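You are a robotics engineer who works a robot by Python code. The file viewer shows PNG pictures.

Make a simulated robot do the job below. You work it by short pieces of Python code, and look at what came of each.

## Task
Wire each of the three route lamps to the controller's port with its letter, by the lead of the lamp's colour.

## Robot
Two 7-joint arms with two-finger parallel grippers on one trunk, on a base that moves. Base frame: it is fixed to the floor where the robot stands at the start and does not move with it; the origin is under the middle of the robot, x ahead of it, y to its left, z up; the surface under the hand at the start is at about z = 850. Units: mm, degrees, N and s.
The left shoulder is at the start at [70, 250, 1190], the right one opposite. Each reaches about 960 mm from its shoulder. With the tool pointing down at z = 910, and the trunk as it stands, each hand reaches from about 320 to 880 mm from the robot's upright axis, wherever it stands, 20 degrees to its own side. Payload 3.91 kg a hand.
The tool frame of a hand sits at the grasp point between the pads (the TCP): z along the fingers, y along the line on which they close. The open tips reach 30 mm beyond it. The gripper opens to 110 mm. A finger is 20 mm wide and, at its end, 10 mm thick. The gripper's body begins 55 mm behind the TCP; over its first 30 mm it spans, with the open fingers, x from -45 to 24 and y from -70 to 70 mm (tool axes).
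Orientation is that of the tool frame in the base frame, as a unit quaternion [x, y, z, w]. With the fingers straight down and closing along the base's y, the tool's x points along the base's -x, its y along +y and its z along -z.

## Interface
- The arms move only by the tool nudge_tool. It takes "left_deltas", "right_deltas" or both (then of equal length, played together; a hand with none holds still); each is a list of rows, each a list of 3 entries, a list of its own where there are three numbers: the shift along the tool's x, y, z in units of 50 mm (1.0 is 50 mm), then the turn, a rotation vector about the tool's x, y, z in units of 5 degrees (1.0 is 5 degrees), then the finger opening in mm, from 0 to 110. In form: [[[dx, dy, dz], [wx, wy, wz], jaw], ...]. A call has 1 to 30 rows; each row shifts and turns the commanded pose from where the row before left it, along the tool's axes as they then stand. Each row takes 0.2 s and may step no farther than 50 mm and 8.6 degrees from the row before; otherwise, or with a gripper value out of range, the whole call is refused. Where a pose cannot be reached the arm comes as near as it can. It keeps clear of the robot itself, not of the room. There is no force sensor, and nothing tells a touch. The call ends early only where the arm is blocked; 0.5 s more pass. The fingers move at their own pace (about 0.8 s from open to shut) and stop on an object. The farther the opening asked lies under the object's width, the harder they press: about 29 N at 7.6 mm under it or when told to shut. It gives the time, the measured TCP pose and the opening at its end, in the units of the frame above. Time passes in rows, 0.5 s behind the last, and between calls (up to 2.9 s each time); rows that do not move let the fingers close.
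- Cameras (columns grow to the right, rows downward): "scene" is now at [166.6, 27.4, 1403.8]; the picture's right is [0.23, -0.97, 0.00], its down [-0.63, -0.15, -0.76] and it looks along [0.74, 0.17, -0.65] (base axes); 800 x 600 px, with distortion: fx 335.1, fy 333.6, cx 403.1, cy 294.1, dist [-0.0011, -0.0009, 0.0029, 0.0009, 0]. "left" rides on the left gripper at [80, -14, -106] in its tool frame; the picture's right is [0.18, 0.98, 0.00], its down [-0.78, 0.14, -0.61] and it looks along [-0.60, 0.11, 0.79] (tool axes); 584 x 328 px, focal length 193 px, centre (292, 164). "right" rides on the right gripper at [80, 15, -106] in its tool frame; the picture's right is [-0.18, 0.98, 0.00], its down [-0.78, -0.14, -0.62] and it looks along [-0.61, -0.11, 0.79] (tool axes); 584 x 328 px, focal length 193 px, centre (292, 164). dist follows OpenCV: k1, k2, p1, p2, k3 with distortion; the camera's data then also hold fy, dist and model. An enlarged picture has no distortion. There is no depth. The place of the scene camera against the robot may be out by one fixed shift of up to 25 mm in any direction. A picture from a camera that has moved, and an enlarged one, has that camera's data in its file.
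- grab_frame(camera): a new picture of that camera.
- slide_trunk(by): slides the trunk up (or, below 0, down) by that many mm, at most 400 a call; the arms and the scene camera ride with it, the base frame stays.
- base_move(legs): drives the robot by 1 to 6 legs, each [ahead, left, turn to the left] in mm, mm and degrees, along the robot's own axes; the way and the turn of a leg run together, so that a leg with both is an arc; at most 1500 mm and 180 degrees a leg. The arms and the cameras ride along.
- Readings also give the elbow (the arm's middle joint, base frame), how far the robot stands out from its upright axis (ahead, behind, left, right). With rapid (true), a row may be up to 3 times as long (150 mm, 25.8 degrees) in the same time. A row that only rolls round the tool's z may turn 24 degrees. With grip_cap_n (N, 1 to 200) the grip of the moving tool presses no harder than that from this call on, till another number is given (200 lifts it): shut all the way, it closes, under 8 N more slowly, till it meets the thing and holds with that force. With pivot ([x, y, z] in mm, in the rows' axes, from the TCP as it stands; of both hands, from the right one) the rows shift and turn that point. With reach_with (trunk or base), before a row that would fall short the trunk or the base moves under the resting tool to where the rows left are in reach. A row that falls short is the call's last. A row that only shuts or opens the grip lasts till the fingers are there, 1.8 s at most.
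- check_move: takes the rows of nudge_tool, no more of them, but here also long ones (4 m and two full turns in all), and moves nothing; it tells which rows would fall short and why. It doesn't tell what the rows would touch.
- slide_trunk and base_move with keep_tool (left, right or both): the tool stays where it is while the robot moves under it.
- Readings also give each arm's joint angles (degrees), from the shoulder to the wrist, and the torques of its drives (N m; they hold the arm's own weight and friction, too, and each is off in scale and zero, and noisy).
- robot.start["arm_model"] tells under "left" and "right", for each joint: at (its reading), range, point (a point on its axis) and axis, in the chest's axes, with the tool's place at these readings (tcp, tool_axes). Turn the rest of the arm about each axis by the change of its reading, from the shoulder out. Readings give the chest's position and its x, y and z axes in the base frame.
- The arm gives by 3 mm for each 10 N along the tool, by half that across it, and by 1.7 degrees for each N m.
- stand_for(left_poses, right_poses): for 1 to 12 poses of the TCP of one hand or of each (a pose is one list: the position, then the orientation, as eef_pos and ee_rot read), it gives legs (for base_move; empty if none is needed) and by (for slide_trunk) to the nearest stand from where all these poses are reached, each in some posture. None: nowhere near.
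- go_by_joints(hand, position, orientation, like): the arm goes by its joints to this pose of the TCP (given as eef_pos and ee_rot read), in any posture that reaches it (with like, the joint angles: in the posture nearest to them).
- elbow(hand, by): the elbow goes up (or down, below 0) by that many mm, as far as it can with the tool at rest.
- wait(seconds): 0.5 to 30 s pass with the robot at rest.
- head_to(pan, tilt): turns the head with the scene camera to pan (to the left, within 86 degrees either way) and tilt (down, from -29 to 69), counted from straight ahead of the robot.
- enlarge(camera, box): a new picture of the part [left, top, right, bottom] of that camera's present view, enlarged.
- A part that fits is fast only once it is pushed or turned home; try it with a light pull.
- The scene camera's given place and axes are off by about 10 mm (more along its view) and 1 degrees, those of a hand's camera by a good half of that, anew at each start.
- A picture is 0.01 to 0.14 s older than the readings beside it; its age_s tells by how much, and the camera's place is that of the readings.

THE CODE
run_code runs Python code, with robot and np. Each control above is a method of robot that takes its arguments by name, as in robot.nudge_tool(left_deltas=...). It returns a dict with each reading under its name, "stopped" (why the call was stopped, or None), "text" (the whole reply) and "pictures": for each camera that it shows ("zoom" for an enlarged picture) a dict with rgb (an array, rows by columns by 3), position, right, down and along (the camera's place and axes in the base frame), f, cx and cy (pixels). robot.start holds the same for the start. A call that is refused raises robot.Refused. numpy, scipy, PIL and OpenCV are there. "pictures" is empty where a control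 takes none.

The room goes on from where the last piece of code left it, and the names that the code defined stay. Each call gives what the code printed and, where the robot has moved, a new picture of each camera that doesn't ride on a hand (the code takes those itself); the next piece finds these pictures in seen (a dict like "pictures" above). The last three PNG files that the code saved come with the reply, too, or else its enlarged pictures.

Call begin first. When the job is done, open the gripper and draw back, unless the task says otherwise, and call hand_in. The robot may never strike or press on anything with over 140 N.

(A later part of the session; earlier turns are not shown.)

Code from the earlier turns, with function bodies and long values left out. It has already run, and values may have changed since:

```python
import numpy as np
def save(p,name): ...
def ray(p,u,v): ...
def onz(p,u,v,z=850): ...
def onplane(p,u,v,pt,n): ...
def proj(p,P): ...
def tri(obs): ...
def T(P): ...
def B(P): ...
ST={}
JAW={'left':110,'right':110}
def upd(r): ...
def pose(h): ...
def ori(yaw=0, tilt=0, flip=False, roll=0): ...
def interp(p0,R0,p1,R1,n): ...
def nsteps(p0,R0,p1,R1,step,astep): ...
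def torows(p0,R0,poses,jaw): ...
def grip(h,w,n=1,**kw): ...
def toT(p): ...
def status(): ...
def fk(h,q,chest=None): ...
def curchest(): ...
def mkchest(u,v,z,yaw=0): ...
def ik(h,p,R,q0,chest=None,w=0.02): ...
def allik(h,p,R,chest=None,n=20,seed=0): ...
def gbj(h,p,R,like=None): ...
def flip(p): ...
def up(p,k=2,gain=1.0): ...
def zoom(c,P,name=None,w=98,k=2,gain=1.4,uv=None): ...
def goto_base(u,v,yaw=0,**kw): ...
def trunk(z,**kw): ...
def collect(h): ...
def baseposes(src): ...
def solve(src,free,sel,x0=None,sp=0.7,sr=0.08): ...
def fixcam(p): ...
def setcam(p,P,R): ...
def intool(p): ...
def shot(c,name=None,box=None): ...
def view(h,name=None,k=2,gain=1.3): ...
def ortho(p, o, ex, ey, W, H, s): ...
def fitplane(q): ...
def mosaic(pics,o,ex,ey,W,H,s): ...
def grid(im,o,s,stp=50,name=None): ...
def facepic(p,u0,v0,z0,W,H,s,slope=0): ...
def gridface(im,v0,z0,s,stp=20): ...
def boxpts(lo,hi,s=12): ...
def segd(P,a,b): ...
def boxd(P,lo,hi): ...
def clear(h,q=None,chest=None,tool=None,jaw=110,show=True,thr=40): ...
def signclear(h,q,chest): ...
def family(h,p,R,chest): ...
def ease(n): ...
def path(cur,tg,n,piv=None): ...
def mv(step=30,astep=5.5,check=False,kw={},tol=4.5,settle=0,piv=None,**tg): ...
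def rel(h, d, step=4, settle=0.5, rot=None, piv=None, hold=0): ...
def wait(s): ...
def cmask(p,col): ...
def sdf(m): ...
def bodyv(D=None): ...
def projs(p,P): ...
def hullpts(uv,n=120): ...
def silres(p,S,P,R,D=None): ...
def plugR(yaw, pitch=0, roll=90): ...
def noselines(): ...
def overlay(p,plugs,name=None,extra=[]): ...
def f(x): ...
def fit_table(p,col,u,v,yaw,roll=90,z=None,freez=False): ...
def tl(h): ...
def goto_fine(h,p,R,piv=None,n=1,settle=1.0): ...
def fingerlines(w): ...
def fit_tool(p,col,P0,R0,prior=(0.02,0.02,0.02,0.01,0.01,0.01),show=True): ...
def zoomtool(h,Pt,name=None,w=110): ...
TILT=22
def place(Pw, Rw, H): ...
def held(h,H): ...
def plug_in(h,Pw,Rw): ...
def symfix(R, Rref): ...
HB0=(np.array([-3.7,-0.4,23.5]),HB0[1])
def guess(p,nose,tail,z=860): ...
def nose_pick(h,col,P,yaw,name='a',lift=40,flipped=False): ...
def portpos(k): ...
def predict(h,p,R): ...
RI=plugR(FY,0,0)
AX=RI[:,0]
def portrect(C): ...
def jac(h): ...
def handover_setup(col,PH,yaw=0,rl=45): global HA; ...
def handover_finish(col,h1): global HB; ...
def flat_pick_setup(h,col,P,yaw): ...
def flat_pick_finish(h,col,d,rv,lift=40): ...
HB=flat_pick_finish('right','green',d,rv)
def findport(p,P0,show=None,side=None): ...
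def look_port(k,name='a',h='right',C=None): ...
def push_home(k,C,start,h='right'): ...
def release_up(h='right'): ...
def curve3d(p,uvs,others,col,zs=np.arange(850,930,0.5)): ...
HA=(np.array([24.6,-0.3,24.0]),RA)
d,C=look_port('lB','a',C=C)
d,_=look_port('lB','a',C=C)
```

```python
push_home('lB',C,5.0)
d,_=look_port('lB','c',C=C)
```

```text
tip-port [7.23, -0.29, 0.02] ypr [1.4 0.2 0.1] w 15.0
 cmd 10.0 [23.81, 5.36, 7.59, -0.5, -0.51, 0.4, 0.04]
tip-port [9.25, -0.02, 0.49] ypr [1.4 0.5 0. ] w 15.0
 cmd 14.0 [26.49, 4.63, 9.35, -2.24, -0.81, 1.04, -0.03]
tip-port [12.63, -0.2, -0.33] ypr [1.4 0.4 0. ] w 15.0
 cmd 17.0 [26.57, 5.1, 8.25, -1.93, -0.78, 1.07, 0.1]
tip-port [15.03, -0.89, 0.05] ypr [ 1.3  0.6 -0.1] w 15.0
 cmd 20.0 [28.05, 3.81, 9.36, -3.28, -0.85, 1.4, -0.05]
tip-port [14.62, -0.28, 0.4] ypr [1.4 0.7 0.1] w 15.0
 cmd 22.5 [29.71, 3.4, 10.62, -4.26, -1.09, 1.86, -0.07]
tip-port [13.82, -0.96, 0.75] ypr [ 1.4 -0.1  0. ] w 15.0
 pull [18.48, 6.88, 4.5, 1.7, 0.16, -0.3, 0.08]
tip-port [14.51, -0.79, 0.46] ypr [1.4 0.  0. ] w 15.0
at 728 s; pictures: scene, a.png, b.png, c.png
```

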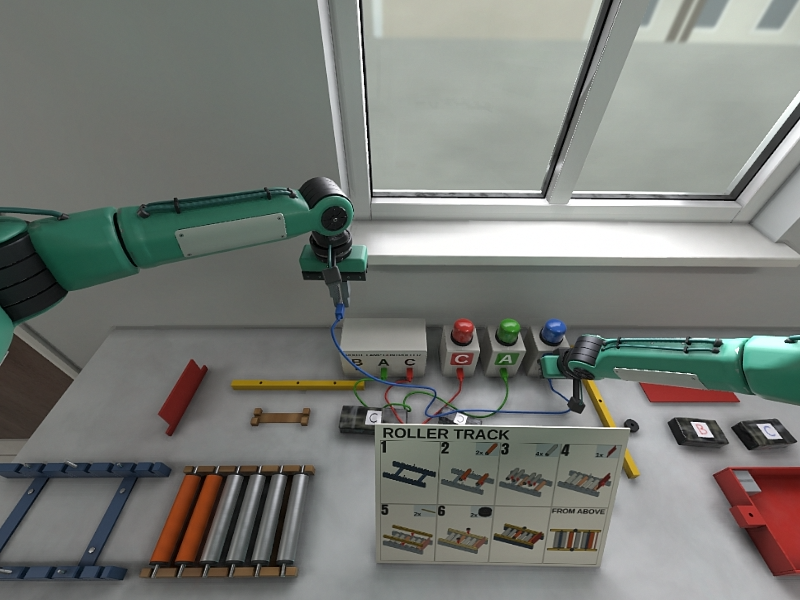

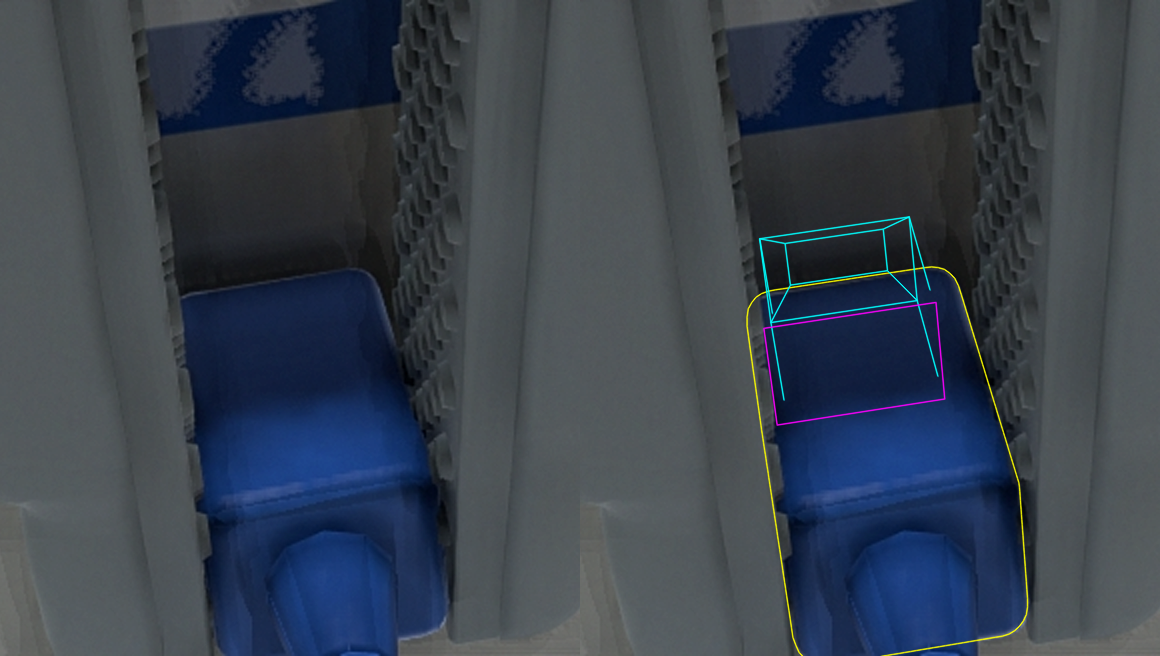

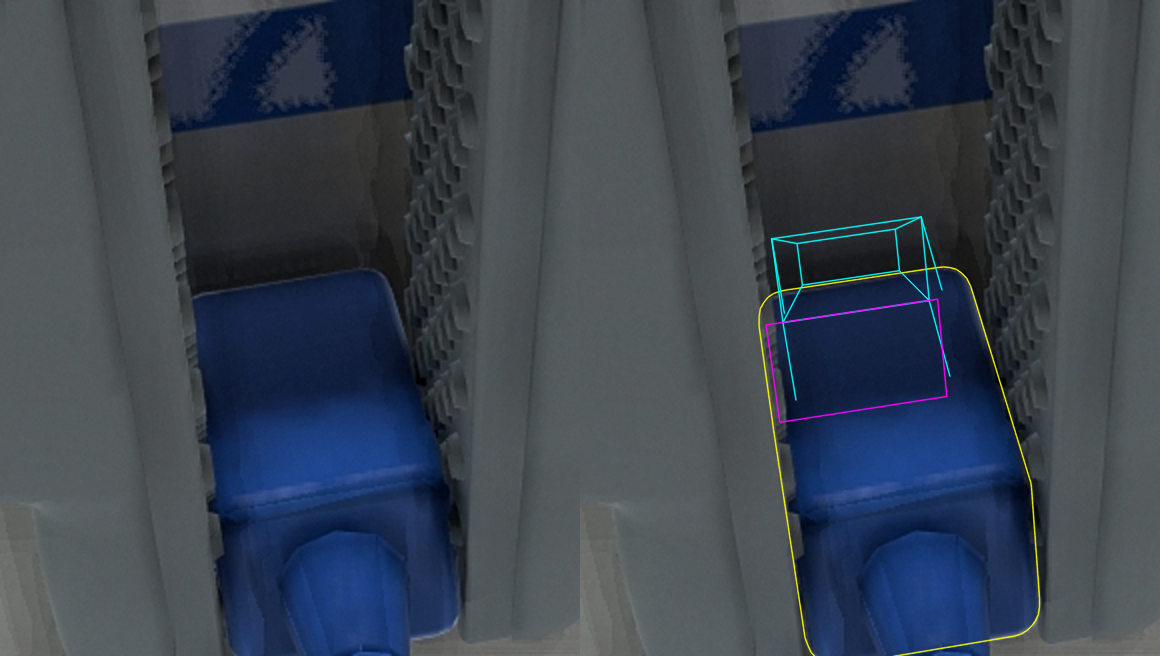

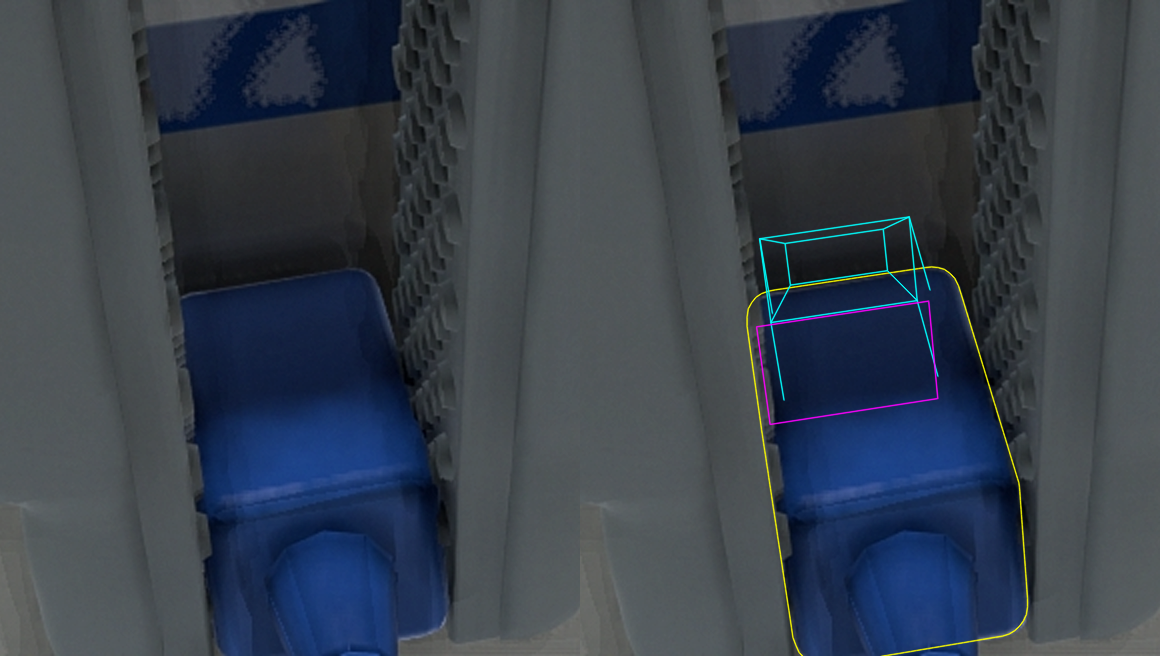

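```python
release_up()
view('right','a')
tp,tR=pose('right')
print(predict('right',np.array([795,tp[1],1100.]),tR))
status()
```

```text
right clear {'lamps-body': 38, 'lamps-fing': 23}
{}
left [ 814.5 -385.2 1197.7] z [-0.0, -0.0, -1.0] x [-1.0, -0.0, 0.0] w 7.2 elbow [ 609.9  -73.1 1428.5] q [81.9, 30.4, -90.9, 90.0, 82.9, -84.6, 60.2]
right [ 809.1 -889.6  983.4] z [0.37, 0.01, -0.93] x [-0.93, -0.02, -0.37] w 34.0 elbow [  510.9 -1055.7  1408.5] q [77.6, 50.5, -121.4, 86.4, 57.6, -34.1, 58.3]
base [ 184.6 -505.1] -0.4 chest [ 189.9 -507.7 1475.7] t 732.4
at 732 s; pictures: scene, a.png
```

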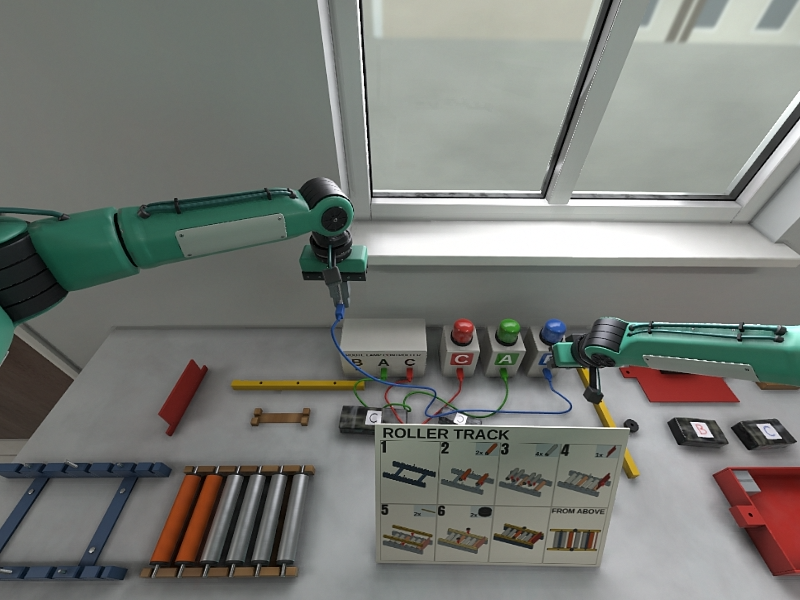

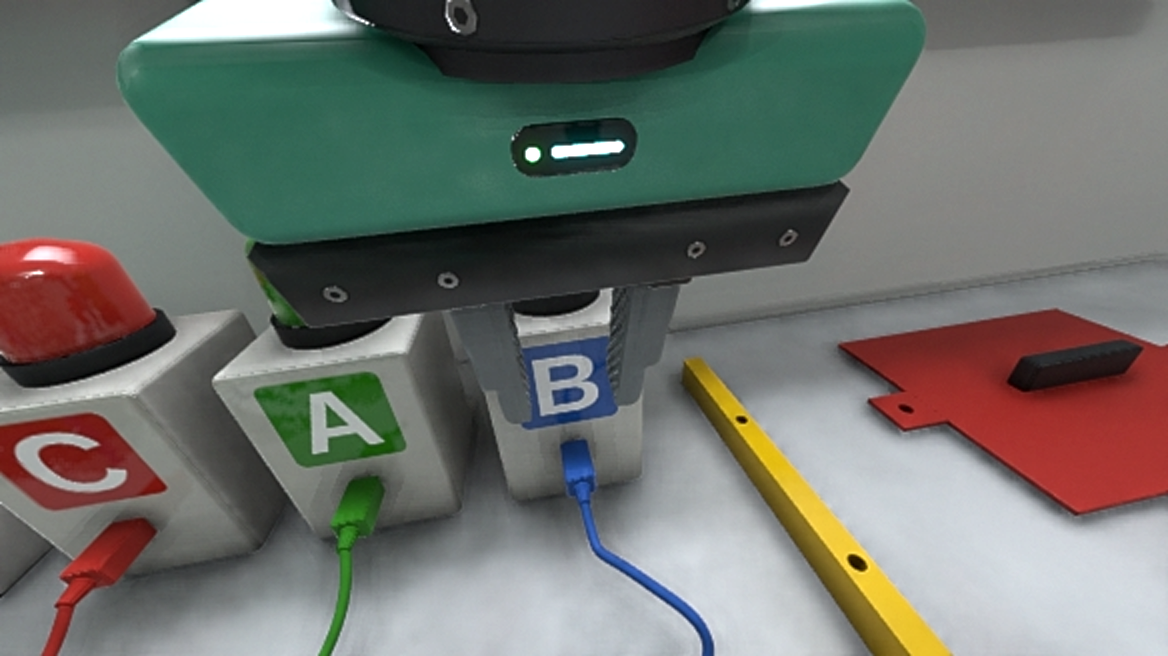

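```python
tp,tR=pose('right')
print(predict('right',np.array([795,tp[1],1190.]),tR))
mv(right=(np.array([795,tp[1],1190.]),tR),step=20)
clear('right',jaw=36)
print(predict('right',np.array([795,-690,1190.]),ori(0,TILT)))
mv(right=(np.array([795,-690,1190.]),ori(0,TILT)),step=25,settle=0.6)
clear('right',jaw=36); status()
for PH in ([805,-430,1120],[805,-450,1120],[805,-470,1150],[805,-430,1150]):
    RL=ori(0,0,roll=-45); pl=np.array(PH,float)-RL@HA[0]
    RR=ori(0,TILT,roll=45); pr=np.array(PH,float)-RR@HB0[0]
    print(PH,predict('left',pl,RL),predict('right',pr-RR[:,2]*110,RR),predict('right',pr,RR))
```

```text
{}
right clear {}
{}
right clear {}
left [ 814.  -384.6 1198.2] z [-0.0, -0.01, -1.0] x [-1.0, -0.0, 0.0] w 7.2 elbow [ 611.1  -73.8 1422. ] q [82.2, 30.4, -90.8, 90.2, 83.2, -84.9, 60.3]
right [ 794.4 -687.9 1190.5] z [0.37, -0.0, -0.93] x [-0.93, 0.0, -0.37] w 34.0 elbow [  566.8 -1003.3  1491.8] q [94.8, 40.4, -112.0, 108.9, 64.4, -64.3, 77.0]
base [ 184.6 -505.1] -0.4 chest [ 190.4 -507.1 1471.6] t 737.8
[805, -430, 1120] {} {} {}
[805, -450, 1120] {} {} {}
[805, -470, 1150] {} {} {}
[805, -430, 1150] {} {} {}
at 738 s; pictures: scene
```

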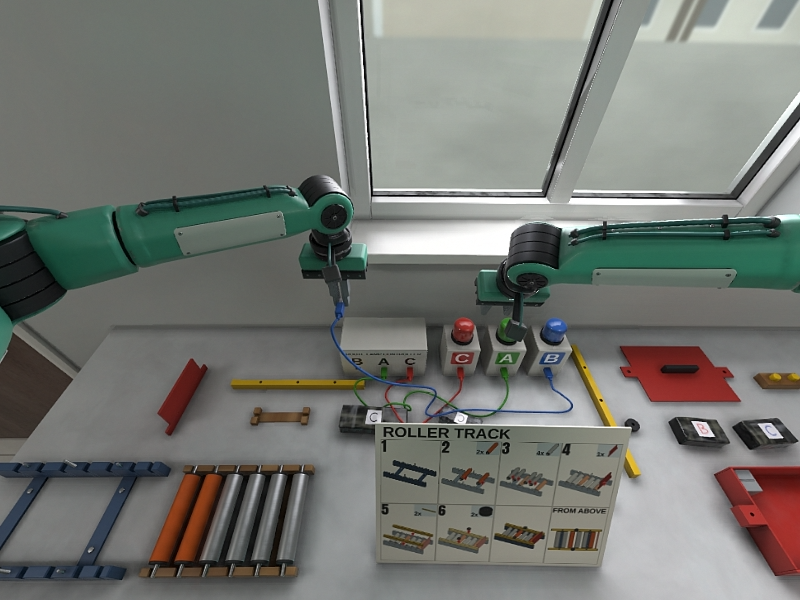

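```python
HA_keep=HA
h1=handover_setup('blue',[805,-440,1140])
print(HA, h1, HB0); status(); clear('left'); clear('right',jaw=36)
```

```text
left {}
right {} {}
in tool [24.92, -0.28, 23.08] drot [0.1, -0.6, 0.1] res 0.032
at [ 788.5 -462.5 1163.6] err [ 2.   0.7 -1.4] [-0.06, -0.16, 0.21]
[-2.4  0.1 37.4]
in tool [-2.21, 1.25, 38.37] drot [-1.0, -7.8, -0.4] res 0.061
(array([24.9, -0.3, 23.1]), array([[-1.,  0.,  0.],
       [-0.,  0., -1.],
       [-0., -1., -0.]])) (array([-2.2,  1.2, 38.4]), array([[-1. ,  0. , -0.2],
       [ 0. ,  1. , -0. ],
       [ 0.2, -0. , -1. ]])) (array([-3.7, -0.4, 23.5]), array([[-0.9,  0. , -0.4],
       [ 0. ,  1. ,  0. ],
       [ 0.4,  0. , -0.9]]))
left [ 829.8 -421.6 1155. ] z [0.0, -0.71, -0.71] x [-1.0, -0.0, 0.0] w 7.2 elbow [ 553.8  -35.3 1319.9] q [62.3, 36.5, -73.8, 84.8, 103.8, -56.8, 34.3]
right [ 788.4 -462.5 1163.4] z [0.37, 0.66, -0.65] x [-0.93, 0.25, -0.27] w 36.1 elbow [ 598.1 -930.7 1372.4] q [74.7, 28.5, -97.8, 101.0, 51.9, -31.4, 96.7]
base [ 184.6 -505.1] -0.4 chest [ 190.2 -505.7 1471.4] t 747.6
left clear {}
right clear {}
at 748 s; pictures: scene, a.png, b.png
```

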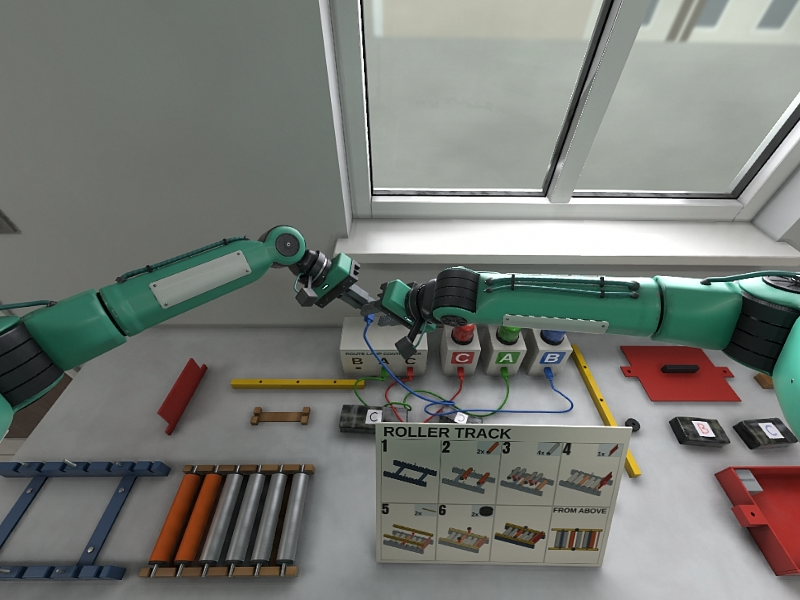

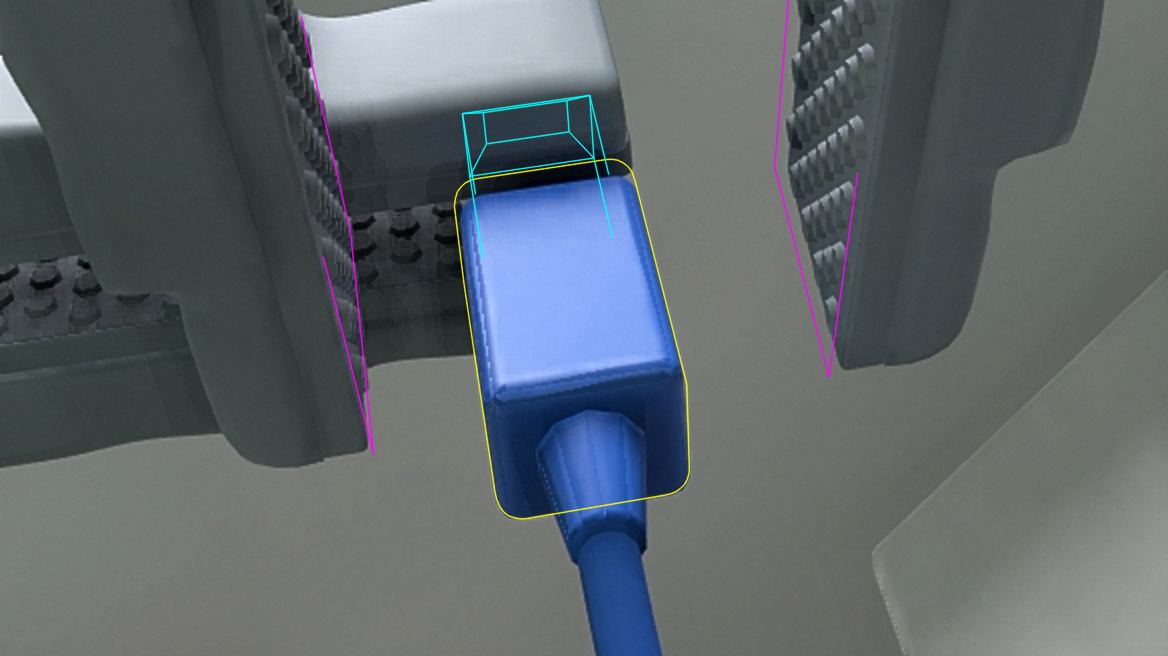

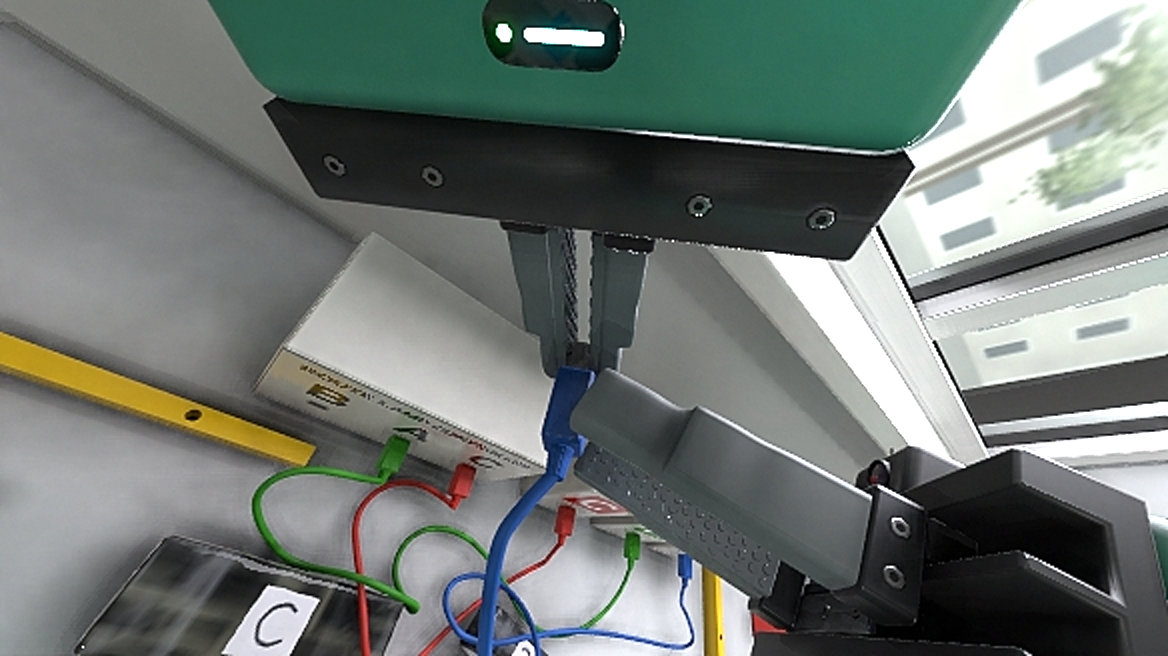

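```python
Pw,Rw=held('left',HA); h0=plug_in('right',Pw,Rw); h0=(h0[0],symfix(h0[1],HB0[1])); print(h0)
z=zoomtool('right',h0[0])
hn=(np.array([h1[0][0],h1[0][1],h1[0][2]]),HB0[1])
overlay(intool(z),[hn],'a',fingerlines(ST['right_width']))
zl=zoomtool('left',[22,0,24]); overlay(intool(zl),[HA],'b',fingerlines(ST['left_width']))
```

```text
(array([-2.4,  0.1, 37.4]), array([[-0.9, -0. , -0.4],
       [-0. ,  1. , -0. ],
       [ 0.4,  0. , -0.9]]))
at 748 s; pictures: a.png, b.png
```

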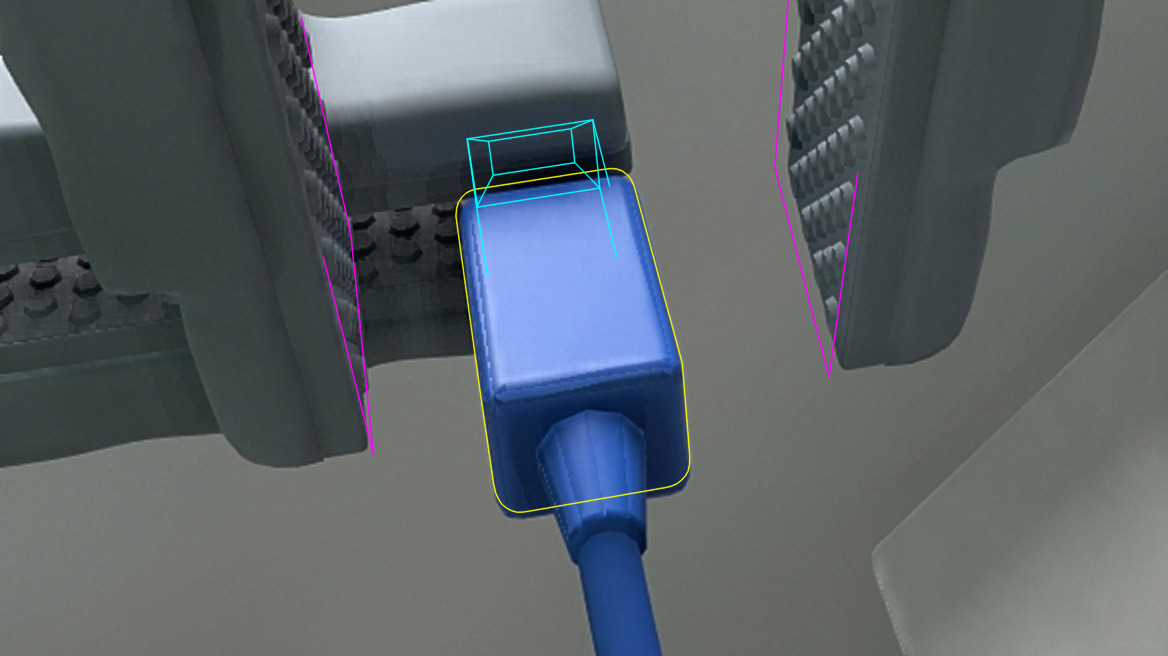

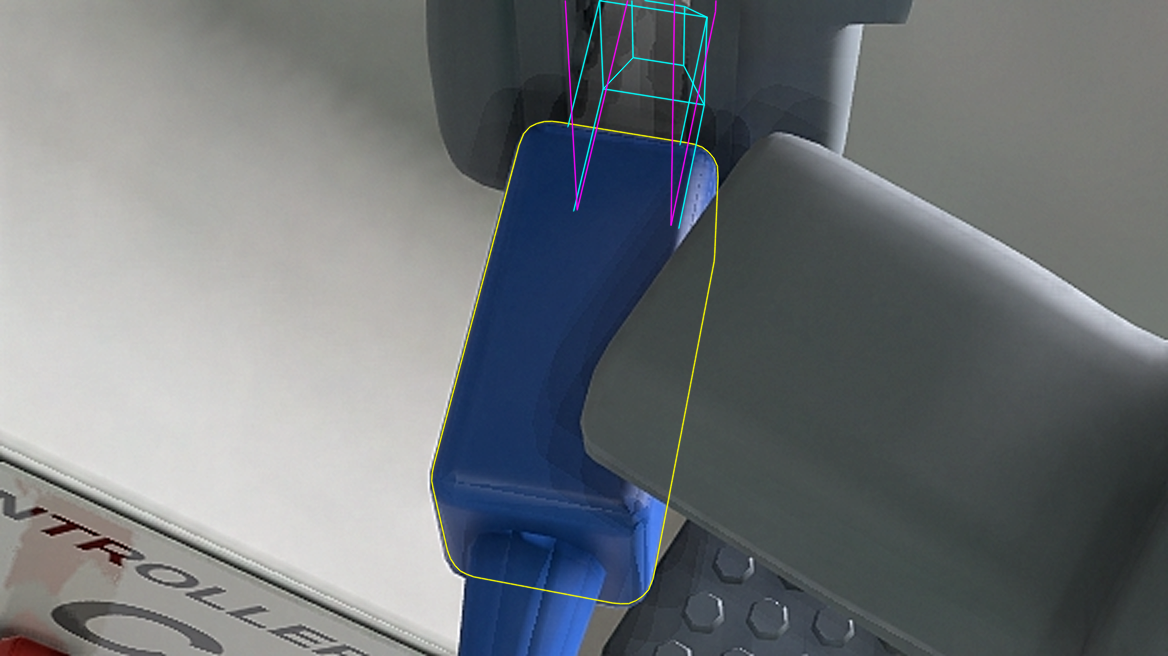

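```python
def fit_nom(z,P0,k=0.5): return fit_tool(z,'blue',P0,HB0[1],prior=(0.02,0.02,0.02,k,k,k))
h1=fit_nom(z,h1[0]+[0.5,0,0.5]); overlay(intool(z),[h1],'b',fingerlines(ST['right_width']))
assert np.linalg.norm(h1[0]-HB0[0]-[0,0,16])<4
tp,tR=pose('right'); rel('right',tR@(h1[0]-HB0[0]),settle=0.8)
z=zoomtool('right',HB0[0]); h2=fit_nom(z,HB0[0]); overlay(intool(z),[h2],'a',fingerlines(ST['right_width']))
zl=zoomtool('left',[22,0,24]); overlay(intool(zl),[HA],'c')
```

```text
in tool [-1.81, 1.24, 38.76] drot [0.0, -0.1, 0.0] res 0.111
in tool [-4.55, -0.4, 23.2] drot [0.0, -0.3, 0.4] res 0.088
at 750 s; pictures: scene, b.png, a.png, c.png
```

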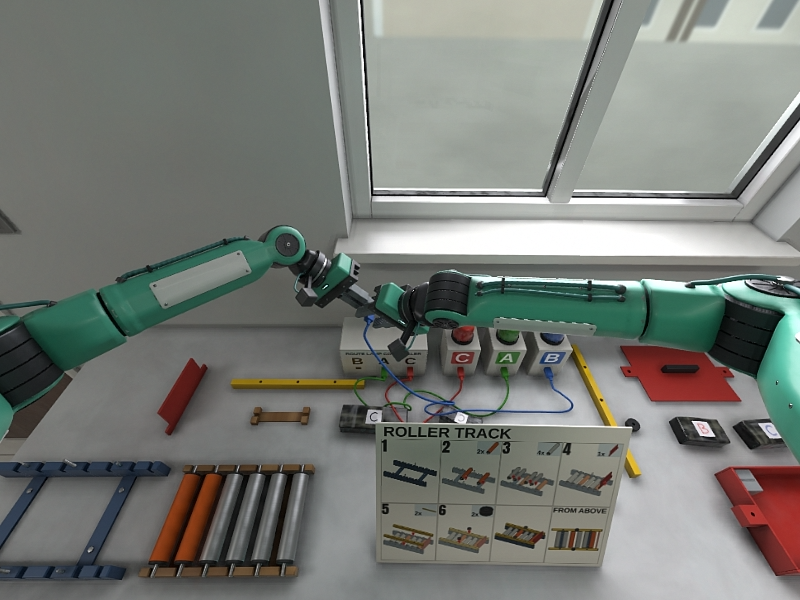

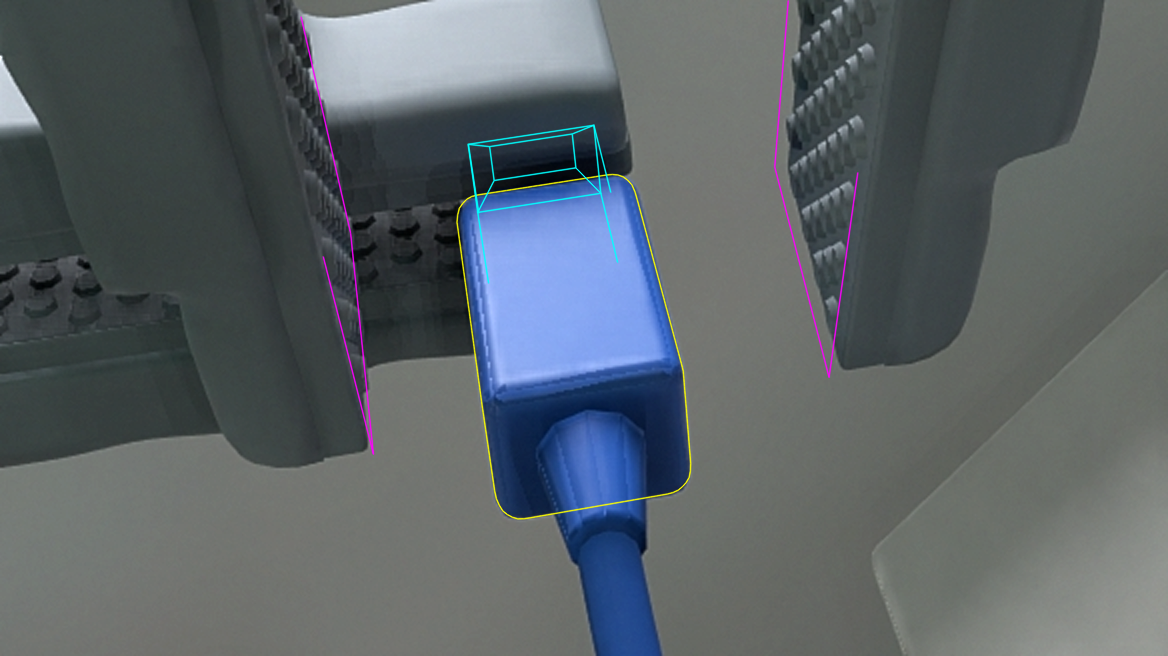

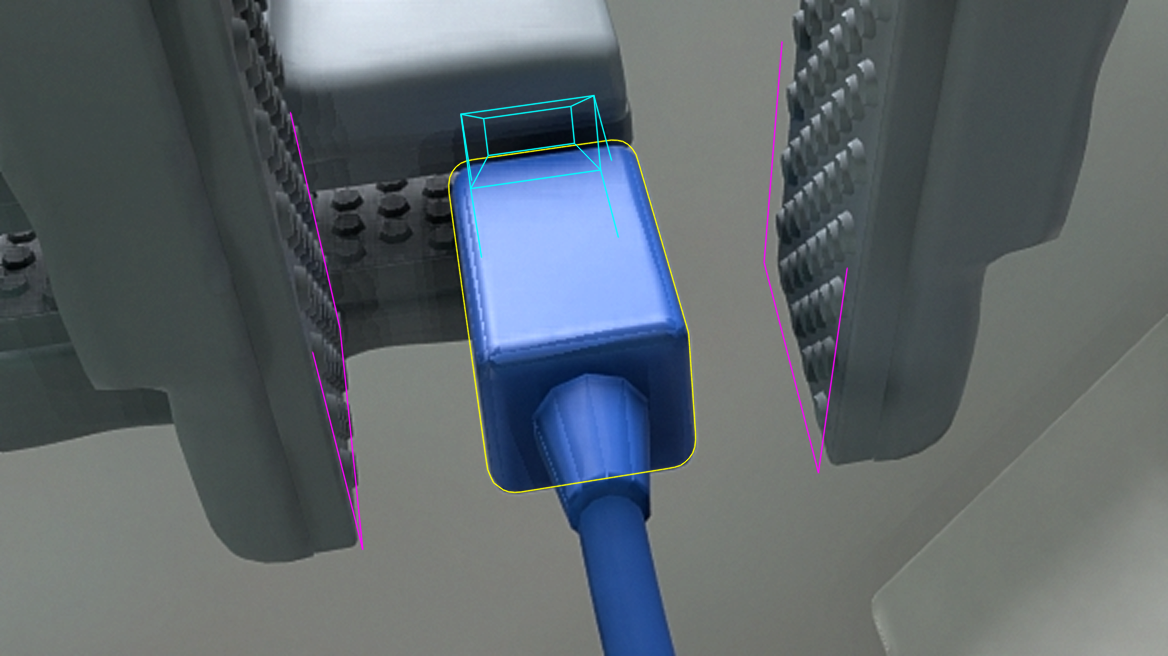

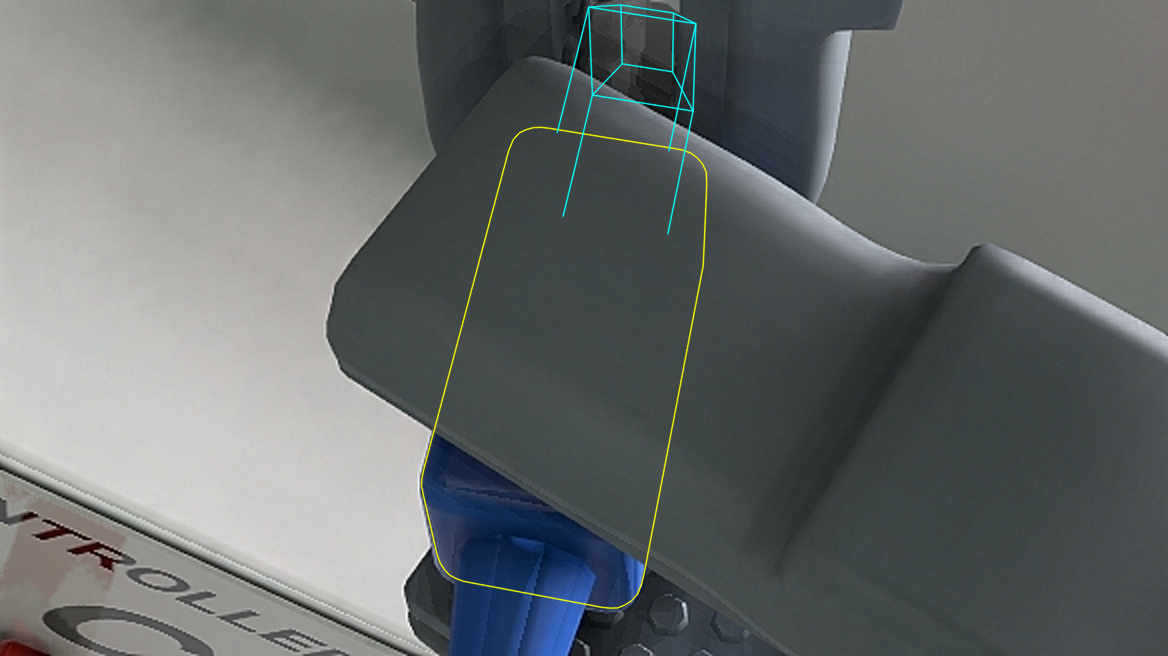

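```python
grip('right',22); w=grip('right',0,2); print('right width',w); assert 13<w<17
grip('left',30,2)
tp,tR=pose('left'); rel('left',-tR[:,2]*40-tR[:,0]*10,step=8,settle=1)
z=zoomtool('right',HB0[0]+[-8,0,3]); h3=fit_tool(z,'blue',HB0[0],HB0[1]); h4=fit_nom(z,HB0[0])
HB=(np.array([h4[0][0],-0.3,h4[0][2]]),HB0[1])
overlay(intool(z),[HB],'a',fingerlines(ST['right_width'])); view('left','b'); print(HB[0])
```

```text
right width 14.8
in tool [-4.21, -0.92, 24.62] drot [-0.0, 0.8, 1.1] res 0.188
in tool [-3.77, -0.59, 24.01] drot [0.5, 1.0, -0.2] res 0.268
[-3.8 -0.3 24. ]
at 756 s; pictures: scene, a.png, b.png
```

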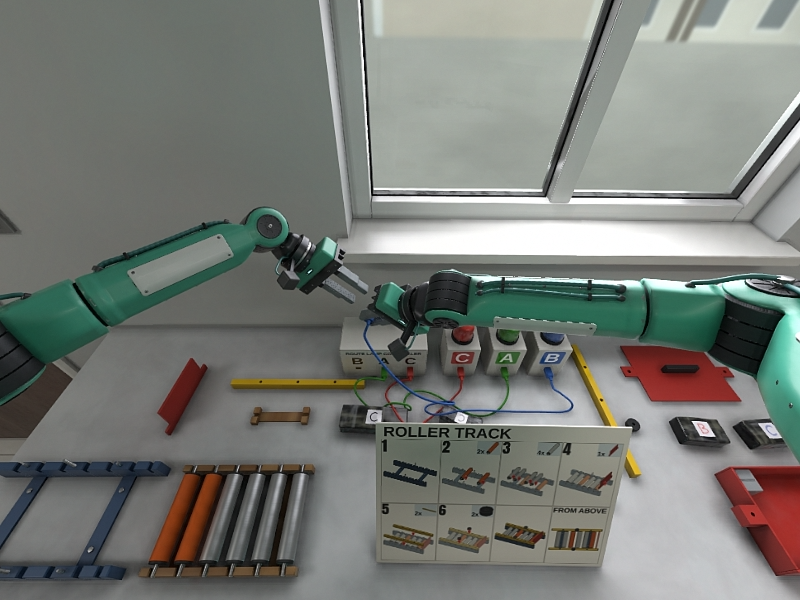

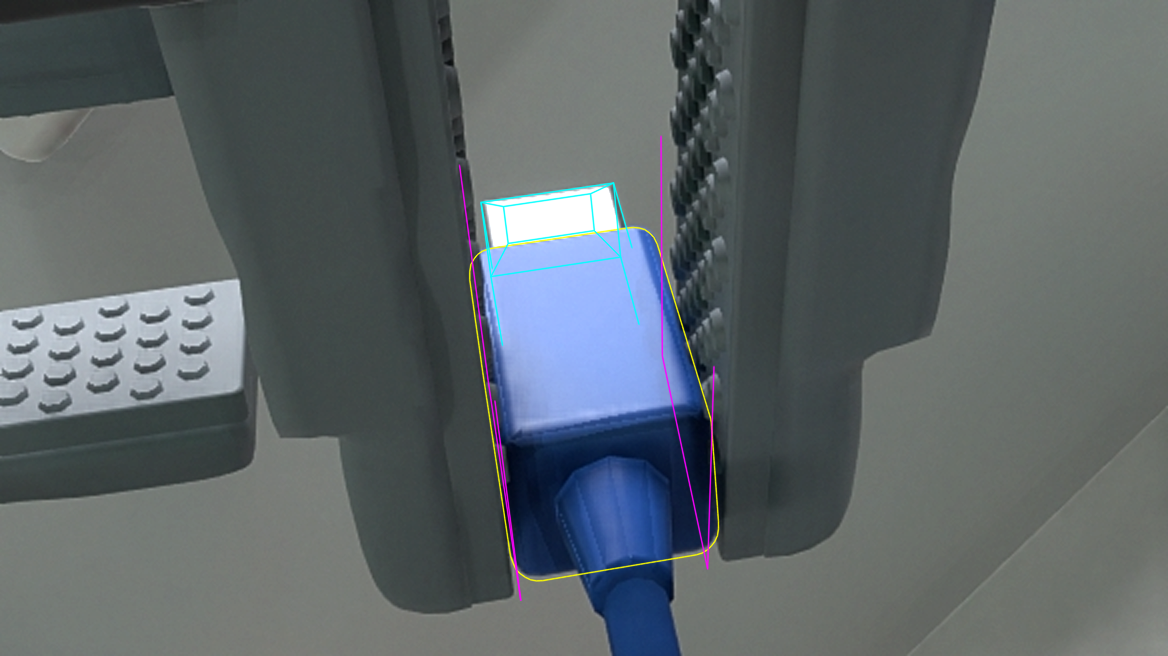

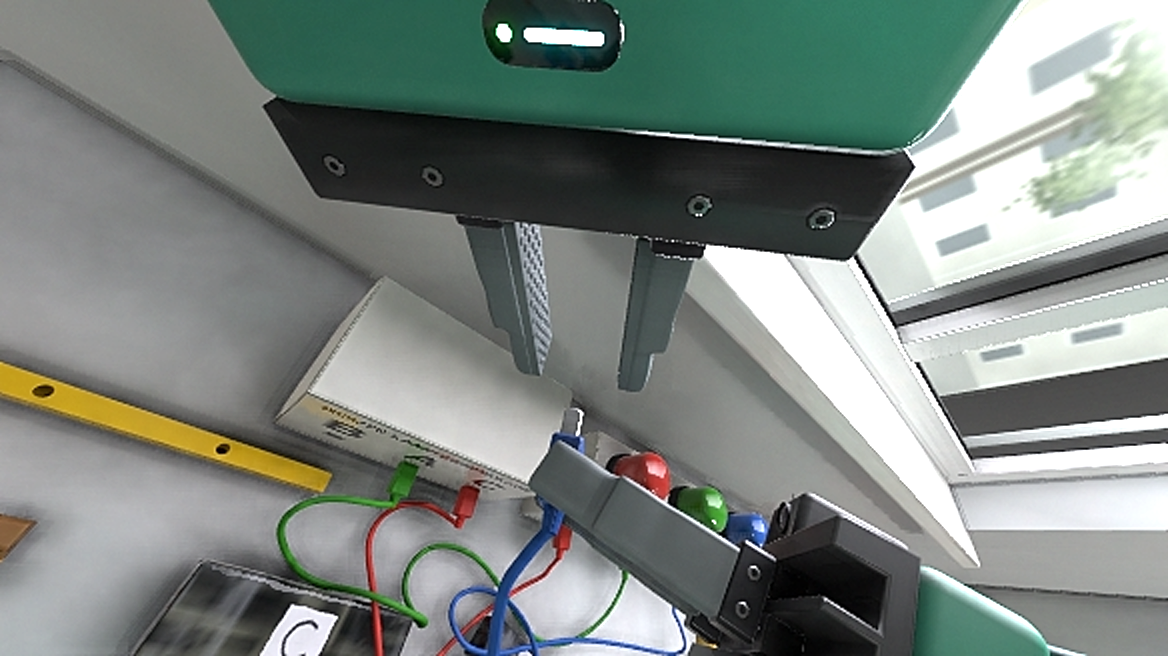

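```python
print(predict('left',np.array([770,-170,1210.]),ori(0,0)))
tp,tR=pose('left'); mv(left=(tp+[-10,90,40],tR),step=20,settle=0)
mv(left=(np.array([770,-150,1210.]),ori(0,0)),step=25)
pre,Rpre=place(portpos('cB')-AX*37,RI,HB); print(pre)
for zz in (1150,1080,1020,960,pre[2]):
    print(zz,predict('right',np.array([pre[0],pre[1],zz]),Rpre))
mv(right=(np.array([pre[0],pre[1]-10,1130]),Rpre),step=15,settle=0.6)
clear('right'); status(); view('right','a')
```

```text
{}
[ 789.9 -391.8  911.2]
1150 {}
1080 {}
1020 {'ctrl-fing': 37}
960 {'ctrl-fing': 29}
911.150136613399 {'sign-fore': 34, 'ctrl-body': 28, 'ctrl-fing': 29, 'rail-fing': 7}
right clear {}
left [ 770.6 -151.  1211.7] z [0.0, -0.0, -1.0] x [-1.0, 0.0, -0.0] w 29.9 elbow [ 472.9   77.2 1421.2] q [77.5, 59.2, -82.8, 100.6, 82.8, -87.3, 41.4]
right [ 790.8 -401.7 1131.3] z [0.37, 0.01, -0.93] x [-0.93, -0.02, -0.37] w 14.8 elbow [ 648.5 -748.9 1434.4] q [86.4, 1.3, -109.5, 83.5, 64.9, -68.2, 90.1]
base [ 184.6 -505.1] -0.4 chest [ 189.6 -504.6 1467.6] t 762.5
at 763 s; pictures: scene, a.png
```

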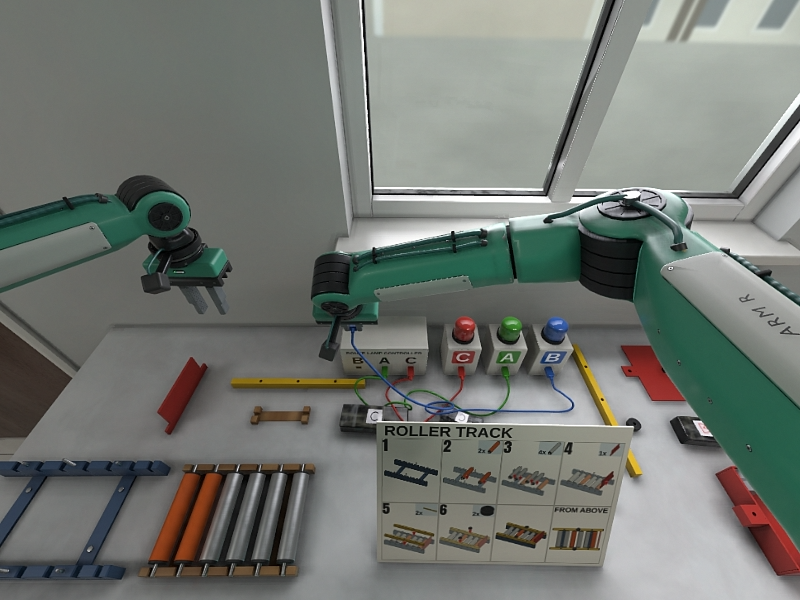

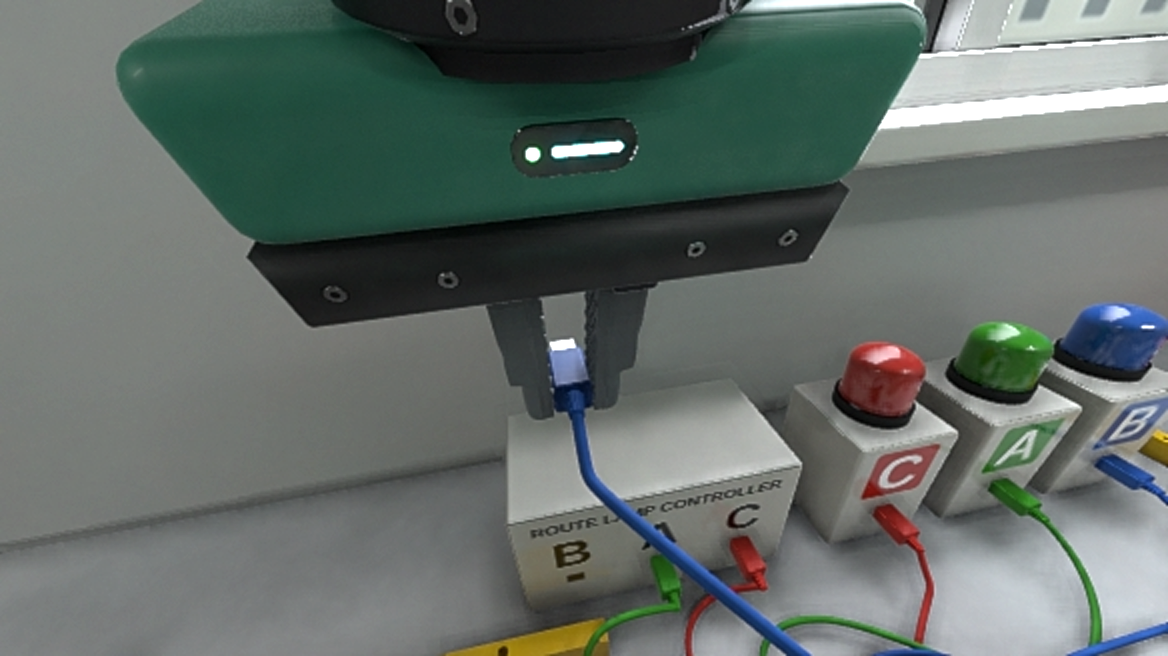

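```python
mv(right=(np.array([pre[0],pre[1],1040]),Rpre),step=12,settle=0.5); clear('right'); status()
print(predict('right',pre,Rpre))
mv(right=(np.array([pre[0],pre[1],980]),Rpre),step=10,settle=0.6); clear('right'); status()
print(predict('right',pre,Rpre))
view('right','a'); view('left','b')
```

```text
right clear {}
left [ 770.6 -151.1 1211.7] z [0.0, -0.0, -1.0] x [-1.0, 0.0, -0.0] w 29.9 elbow [ 473.3   75.6 1425. ] q [77.3, 59.2, -82.9, 100.6, 82.7, -87.1, 41.4]
right [ 790.6 -392.7 1038.9] z [0.38, 0.01, -0.93] x [-0.93, -0.02, -0.38] w 14.8 elbow [ 640.6 -723.2 1379.8] q [78.1, -2.7, -114.3, 74.5, 59.0, -62.2, 91.1]
base [ 184.6 -505.1] -0.4 chest [ 190.7 -504.9 1470.2] t 765.6
{'sign-fore': 40, 'ctrl-body': 28, 'ctrl-fing': 29, 'rail-fing': 7}
right clear {'ctrl-fing': 31}
left [ 770.6 -151.1 1211.7] z [0.0, -0.0, -1.0] x [-1.0, 0.0, -0.0] w 29.9 elbow [ 474.1   76.7 1422.7] q [77.3, 59.2, -82.9, 100.6, 82.6, -87.1, 41.4]
right [ 789.7 -393.2  980.2] z [0.37, 0.01, -0.93] x [-0.93, -0.02, -0.37] w 14.8 elbow [ 627.7 -704.8 1341.2] q [72.4, -5.0, -116.7, 67.3, 56.3, -58.1, 90.4]
base [ 184.6 -505.1] -0.4 chest [ 190.6 -504.9 1470.3] t 767.8
{'sign-fore': 40, 'ctrl-body': 28, 'ctrl-fing': 29, 'rail-fing': 7}
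at 768 s; pictures: scene, a.png, b.png
```

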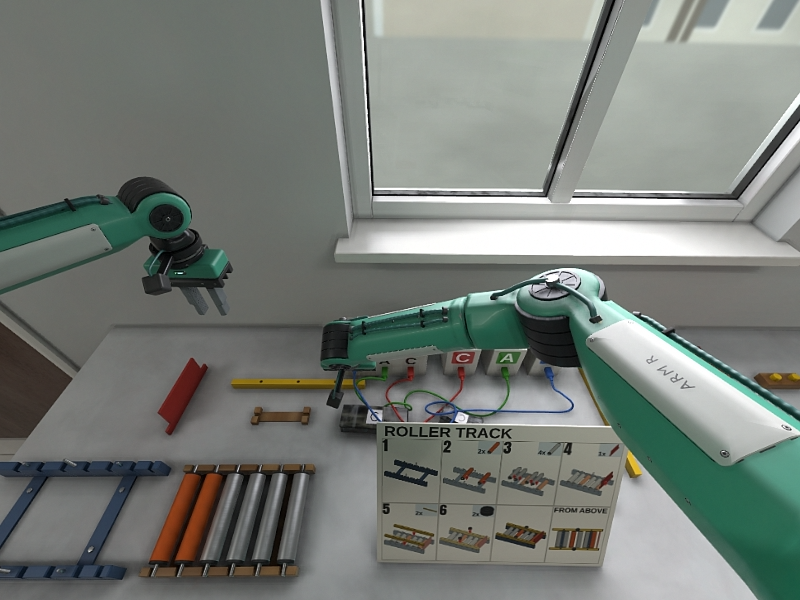

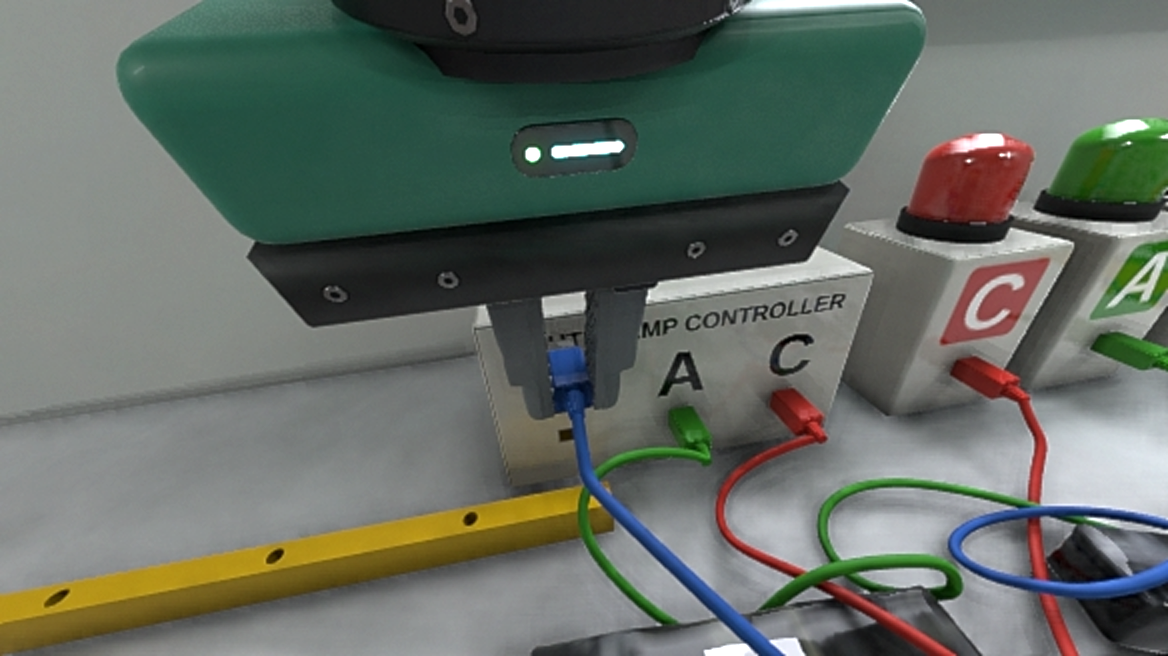

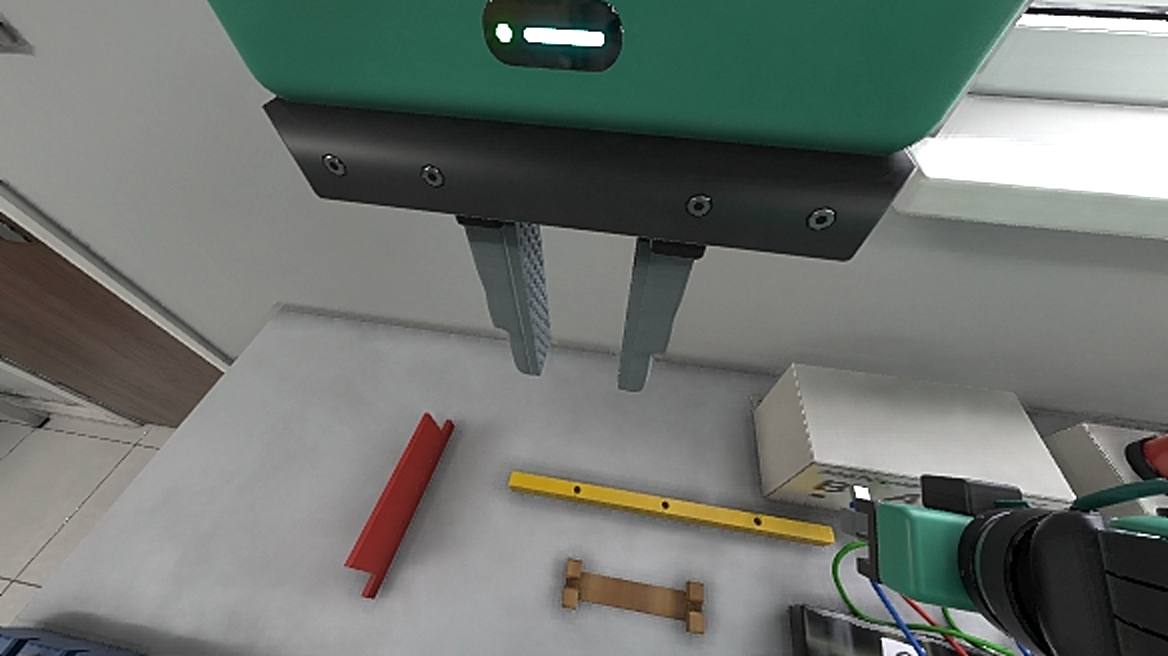

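```python
RLv=ori(-80,15); plv=np.array([770,-200,1010.])
print(predict('left',plv,RLv), predict('left',plv+[0,0,100],RLv))
JAW['left']=100
mv(left=(plv+[0,20,110],RLv),step=25,settle=0); clear('left',jaw=100)
mv(left=(plv,RLv),step=20,settle=0.8); clear('left',jaw=100); status()
view('left','a'); zoom('left',np.array([800,-400,920.]),'b',w=130)
```

```text
{} {}
left clear {}
left clear {}
left [ 771.6 -200.4 1009.7] z [0.05, -0.25, -0.97] x [-0.17, 0.95, -0.26] w 99.7 elbow [ 479.3   48.1 1335.3] q [59.2, 52.6, -86.7, 88.5, 82.3, -57.6, -45.8]
right [ 789.7 -393.2  980.3] z [0.37, 0.01, -0.93] x [-0.93, -0.02, -0.37] w 14.8 elbow [ 626.9 -708.1 1341. ] q [72.6, -4.9, -116.7, 67.5, 56.3, -58.2, 90.4]
base [ 184.6 -505.1] -0.4 chest [ 189.5 -504.5 1468. ] t 774.2
at 774 s; pictures: scene, a.png, b.png
```

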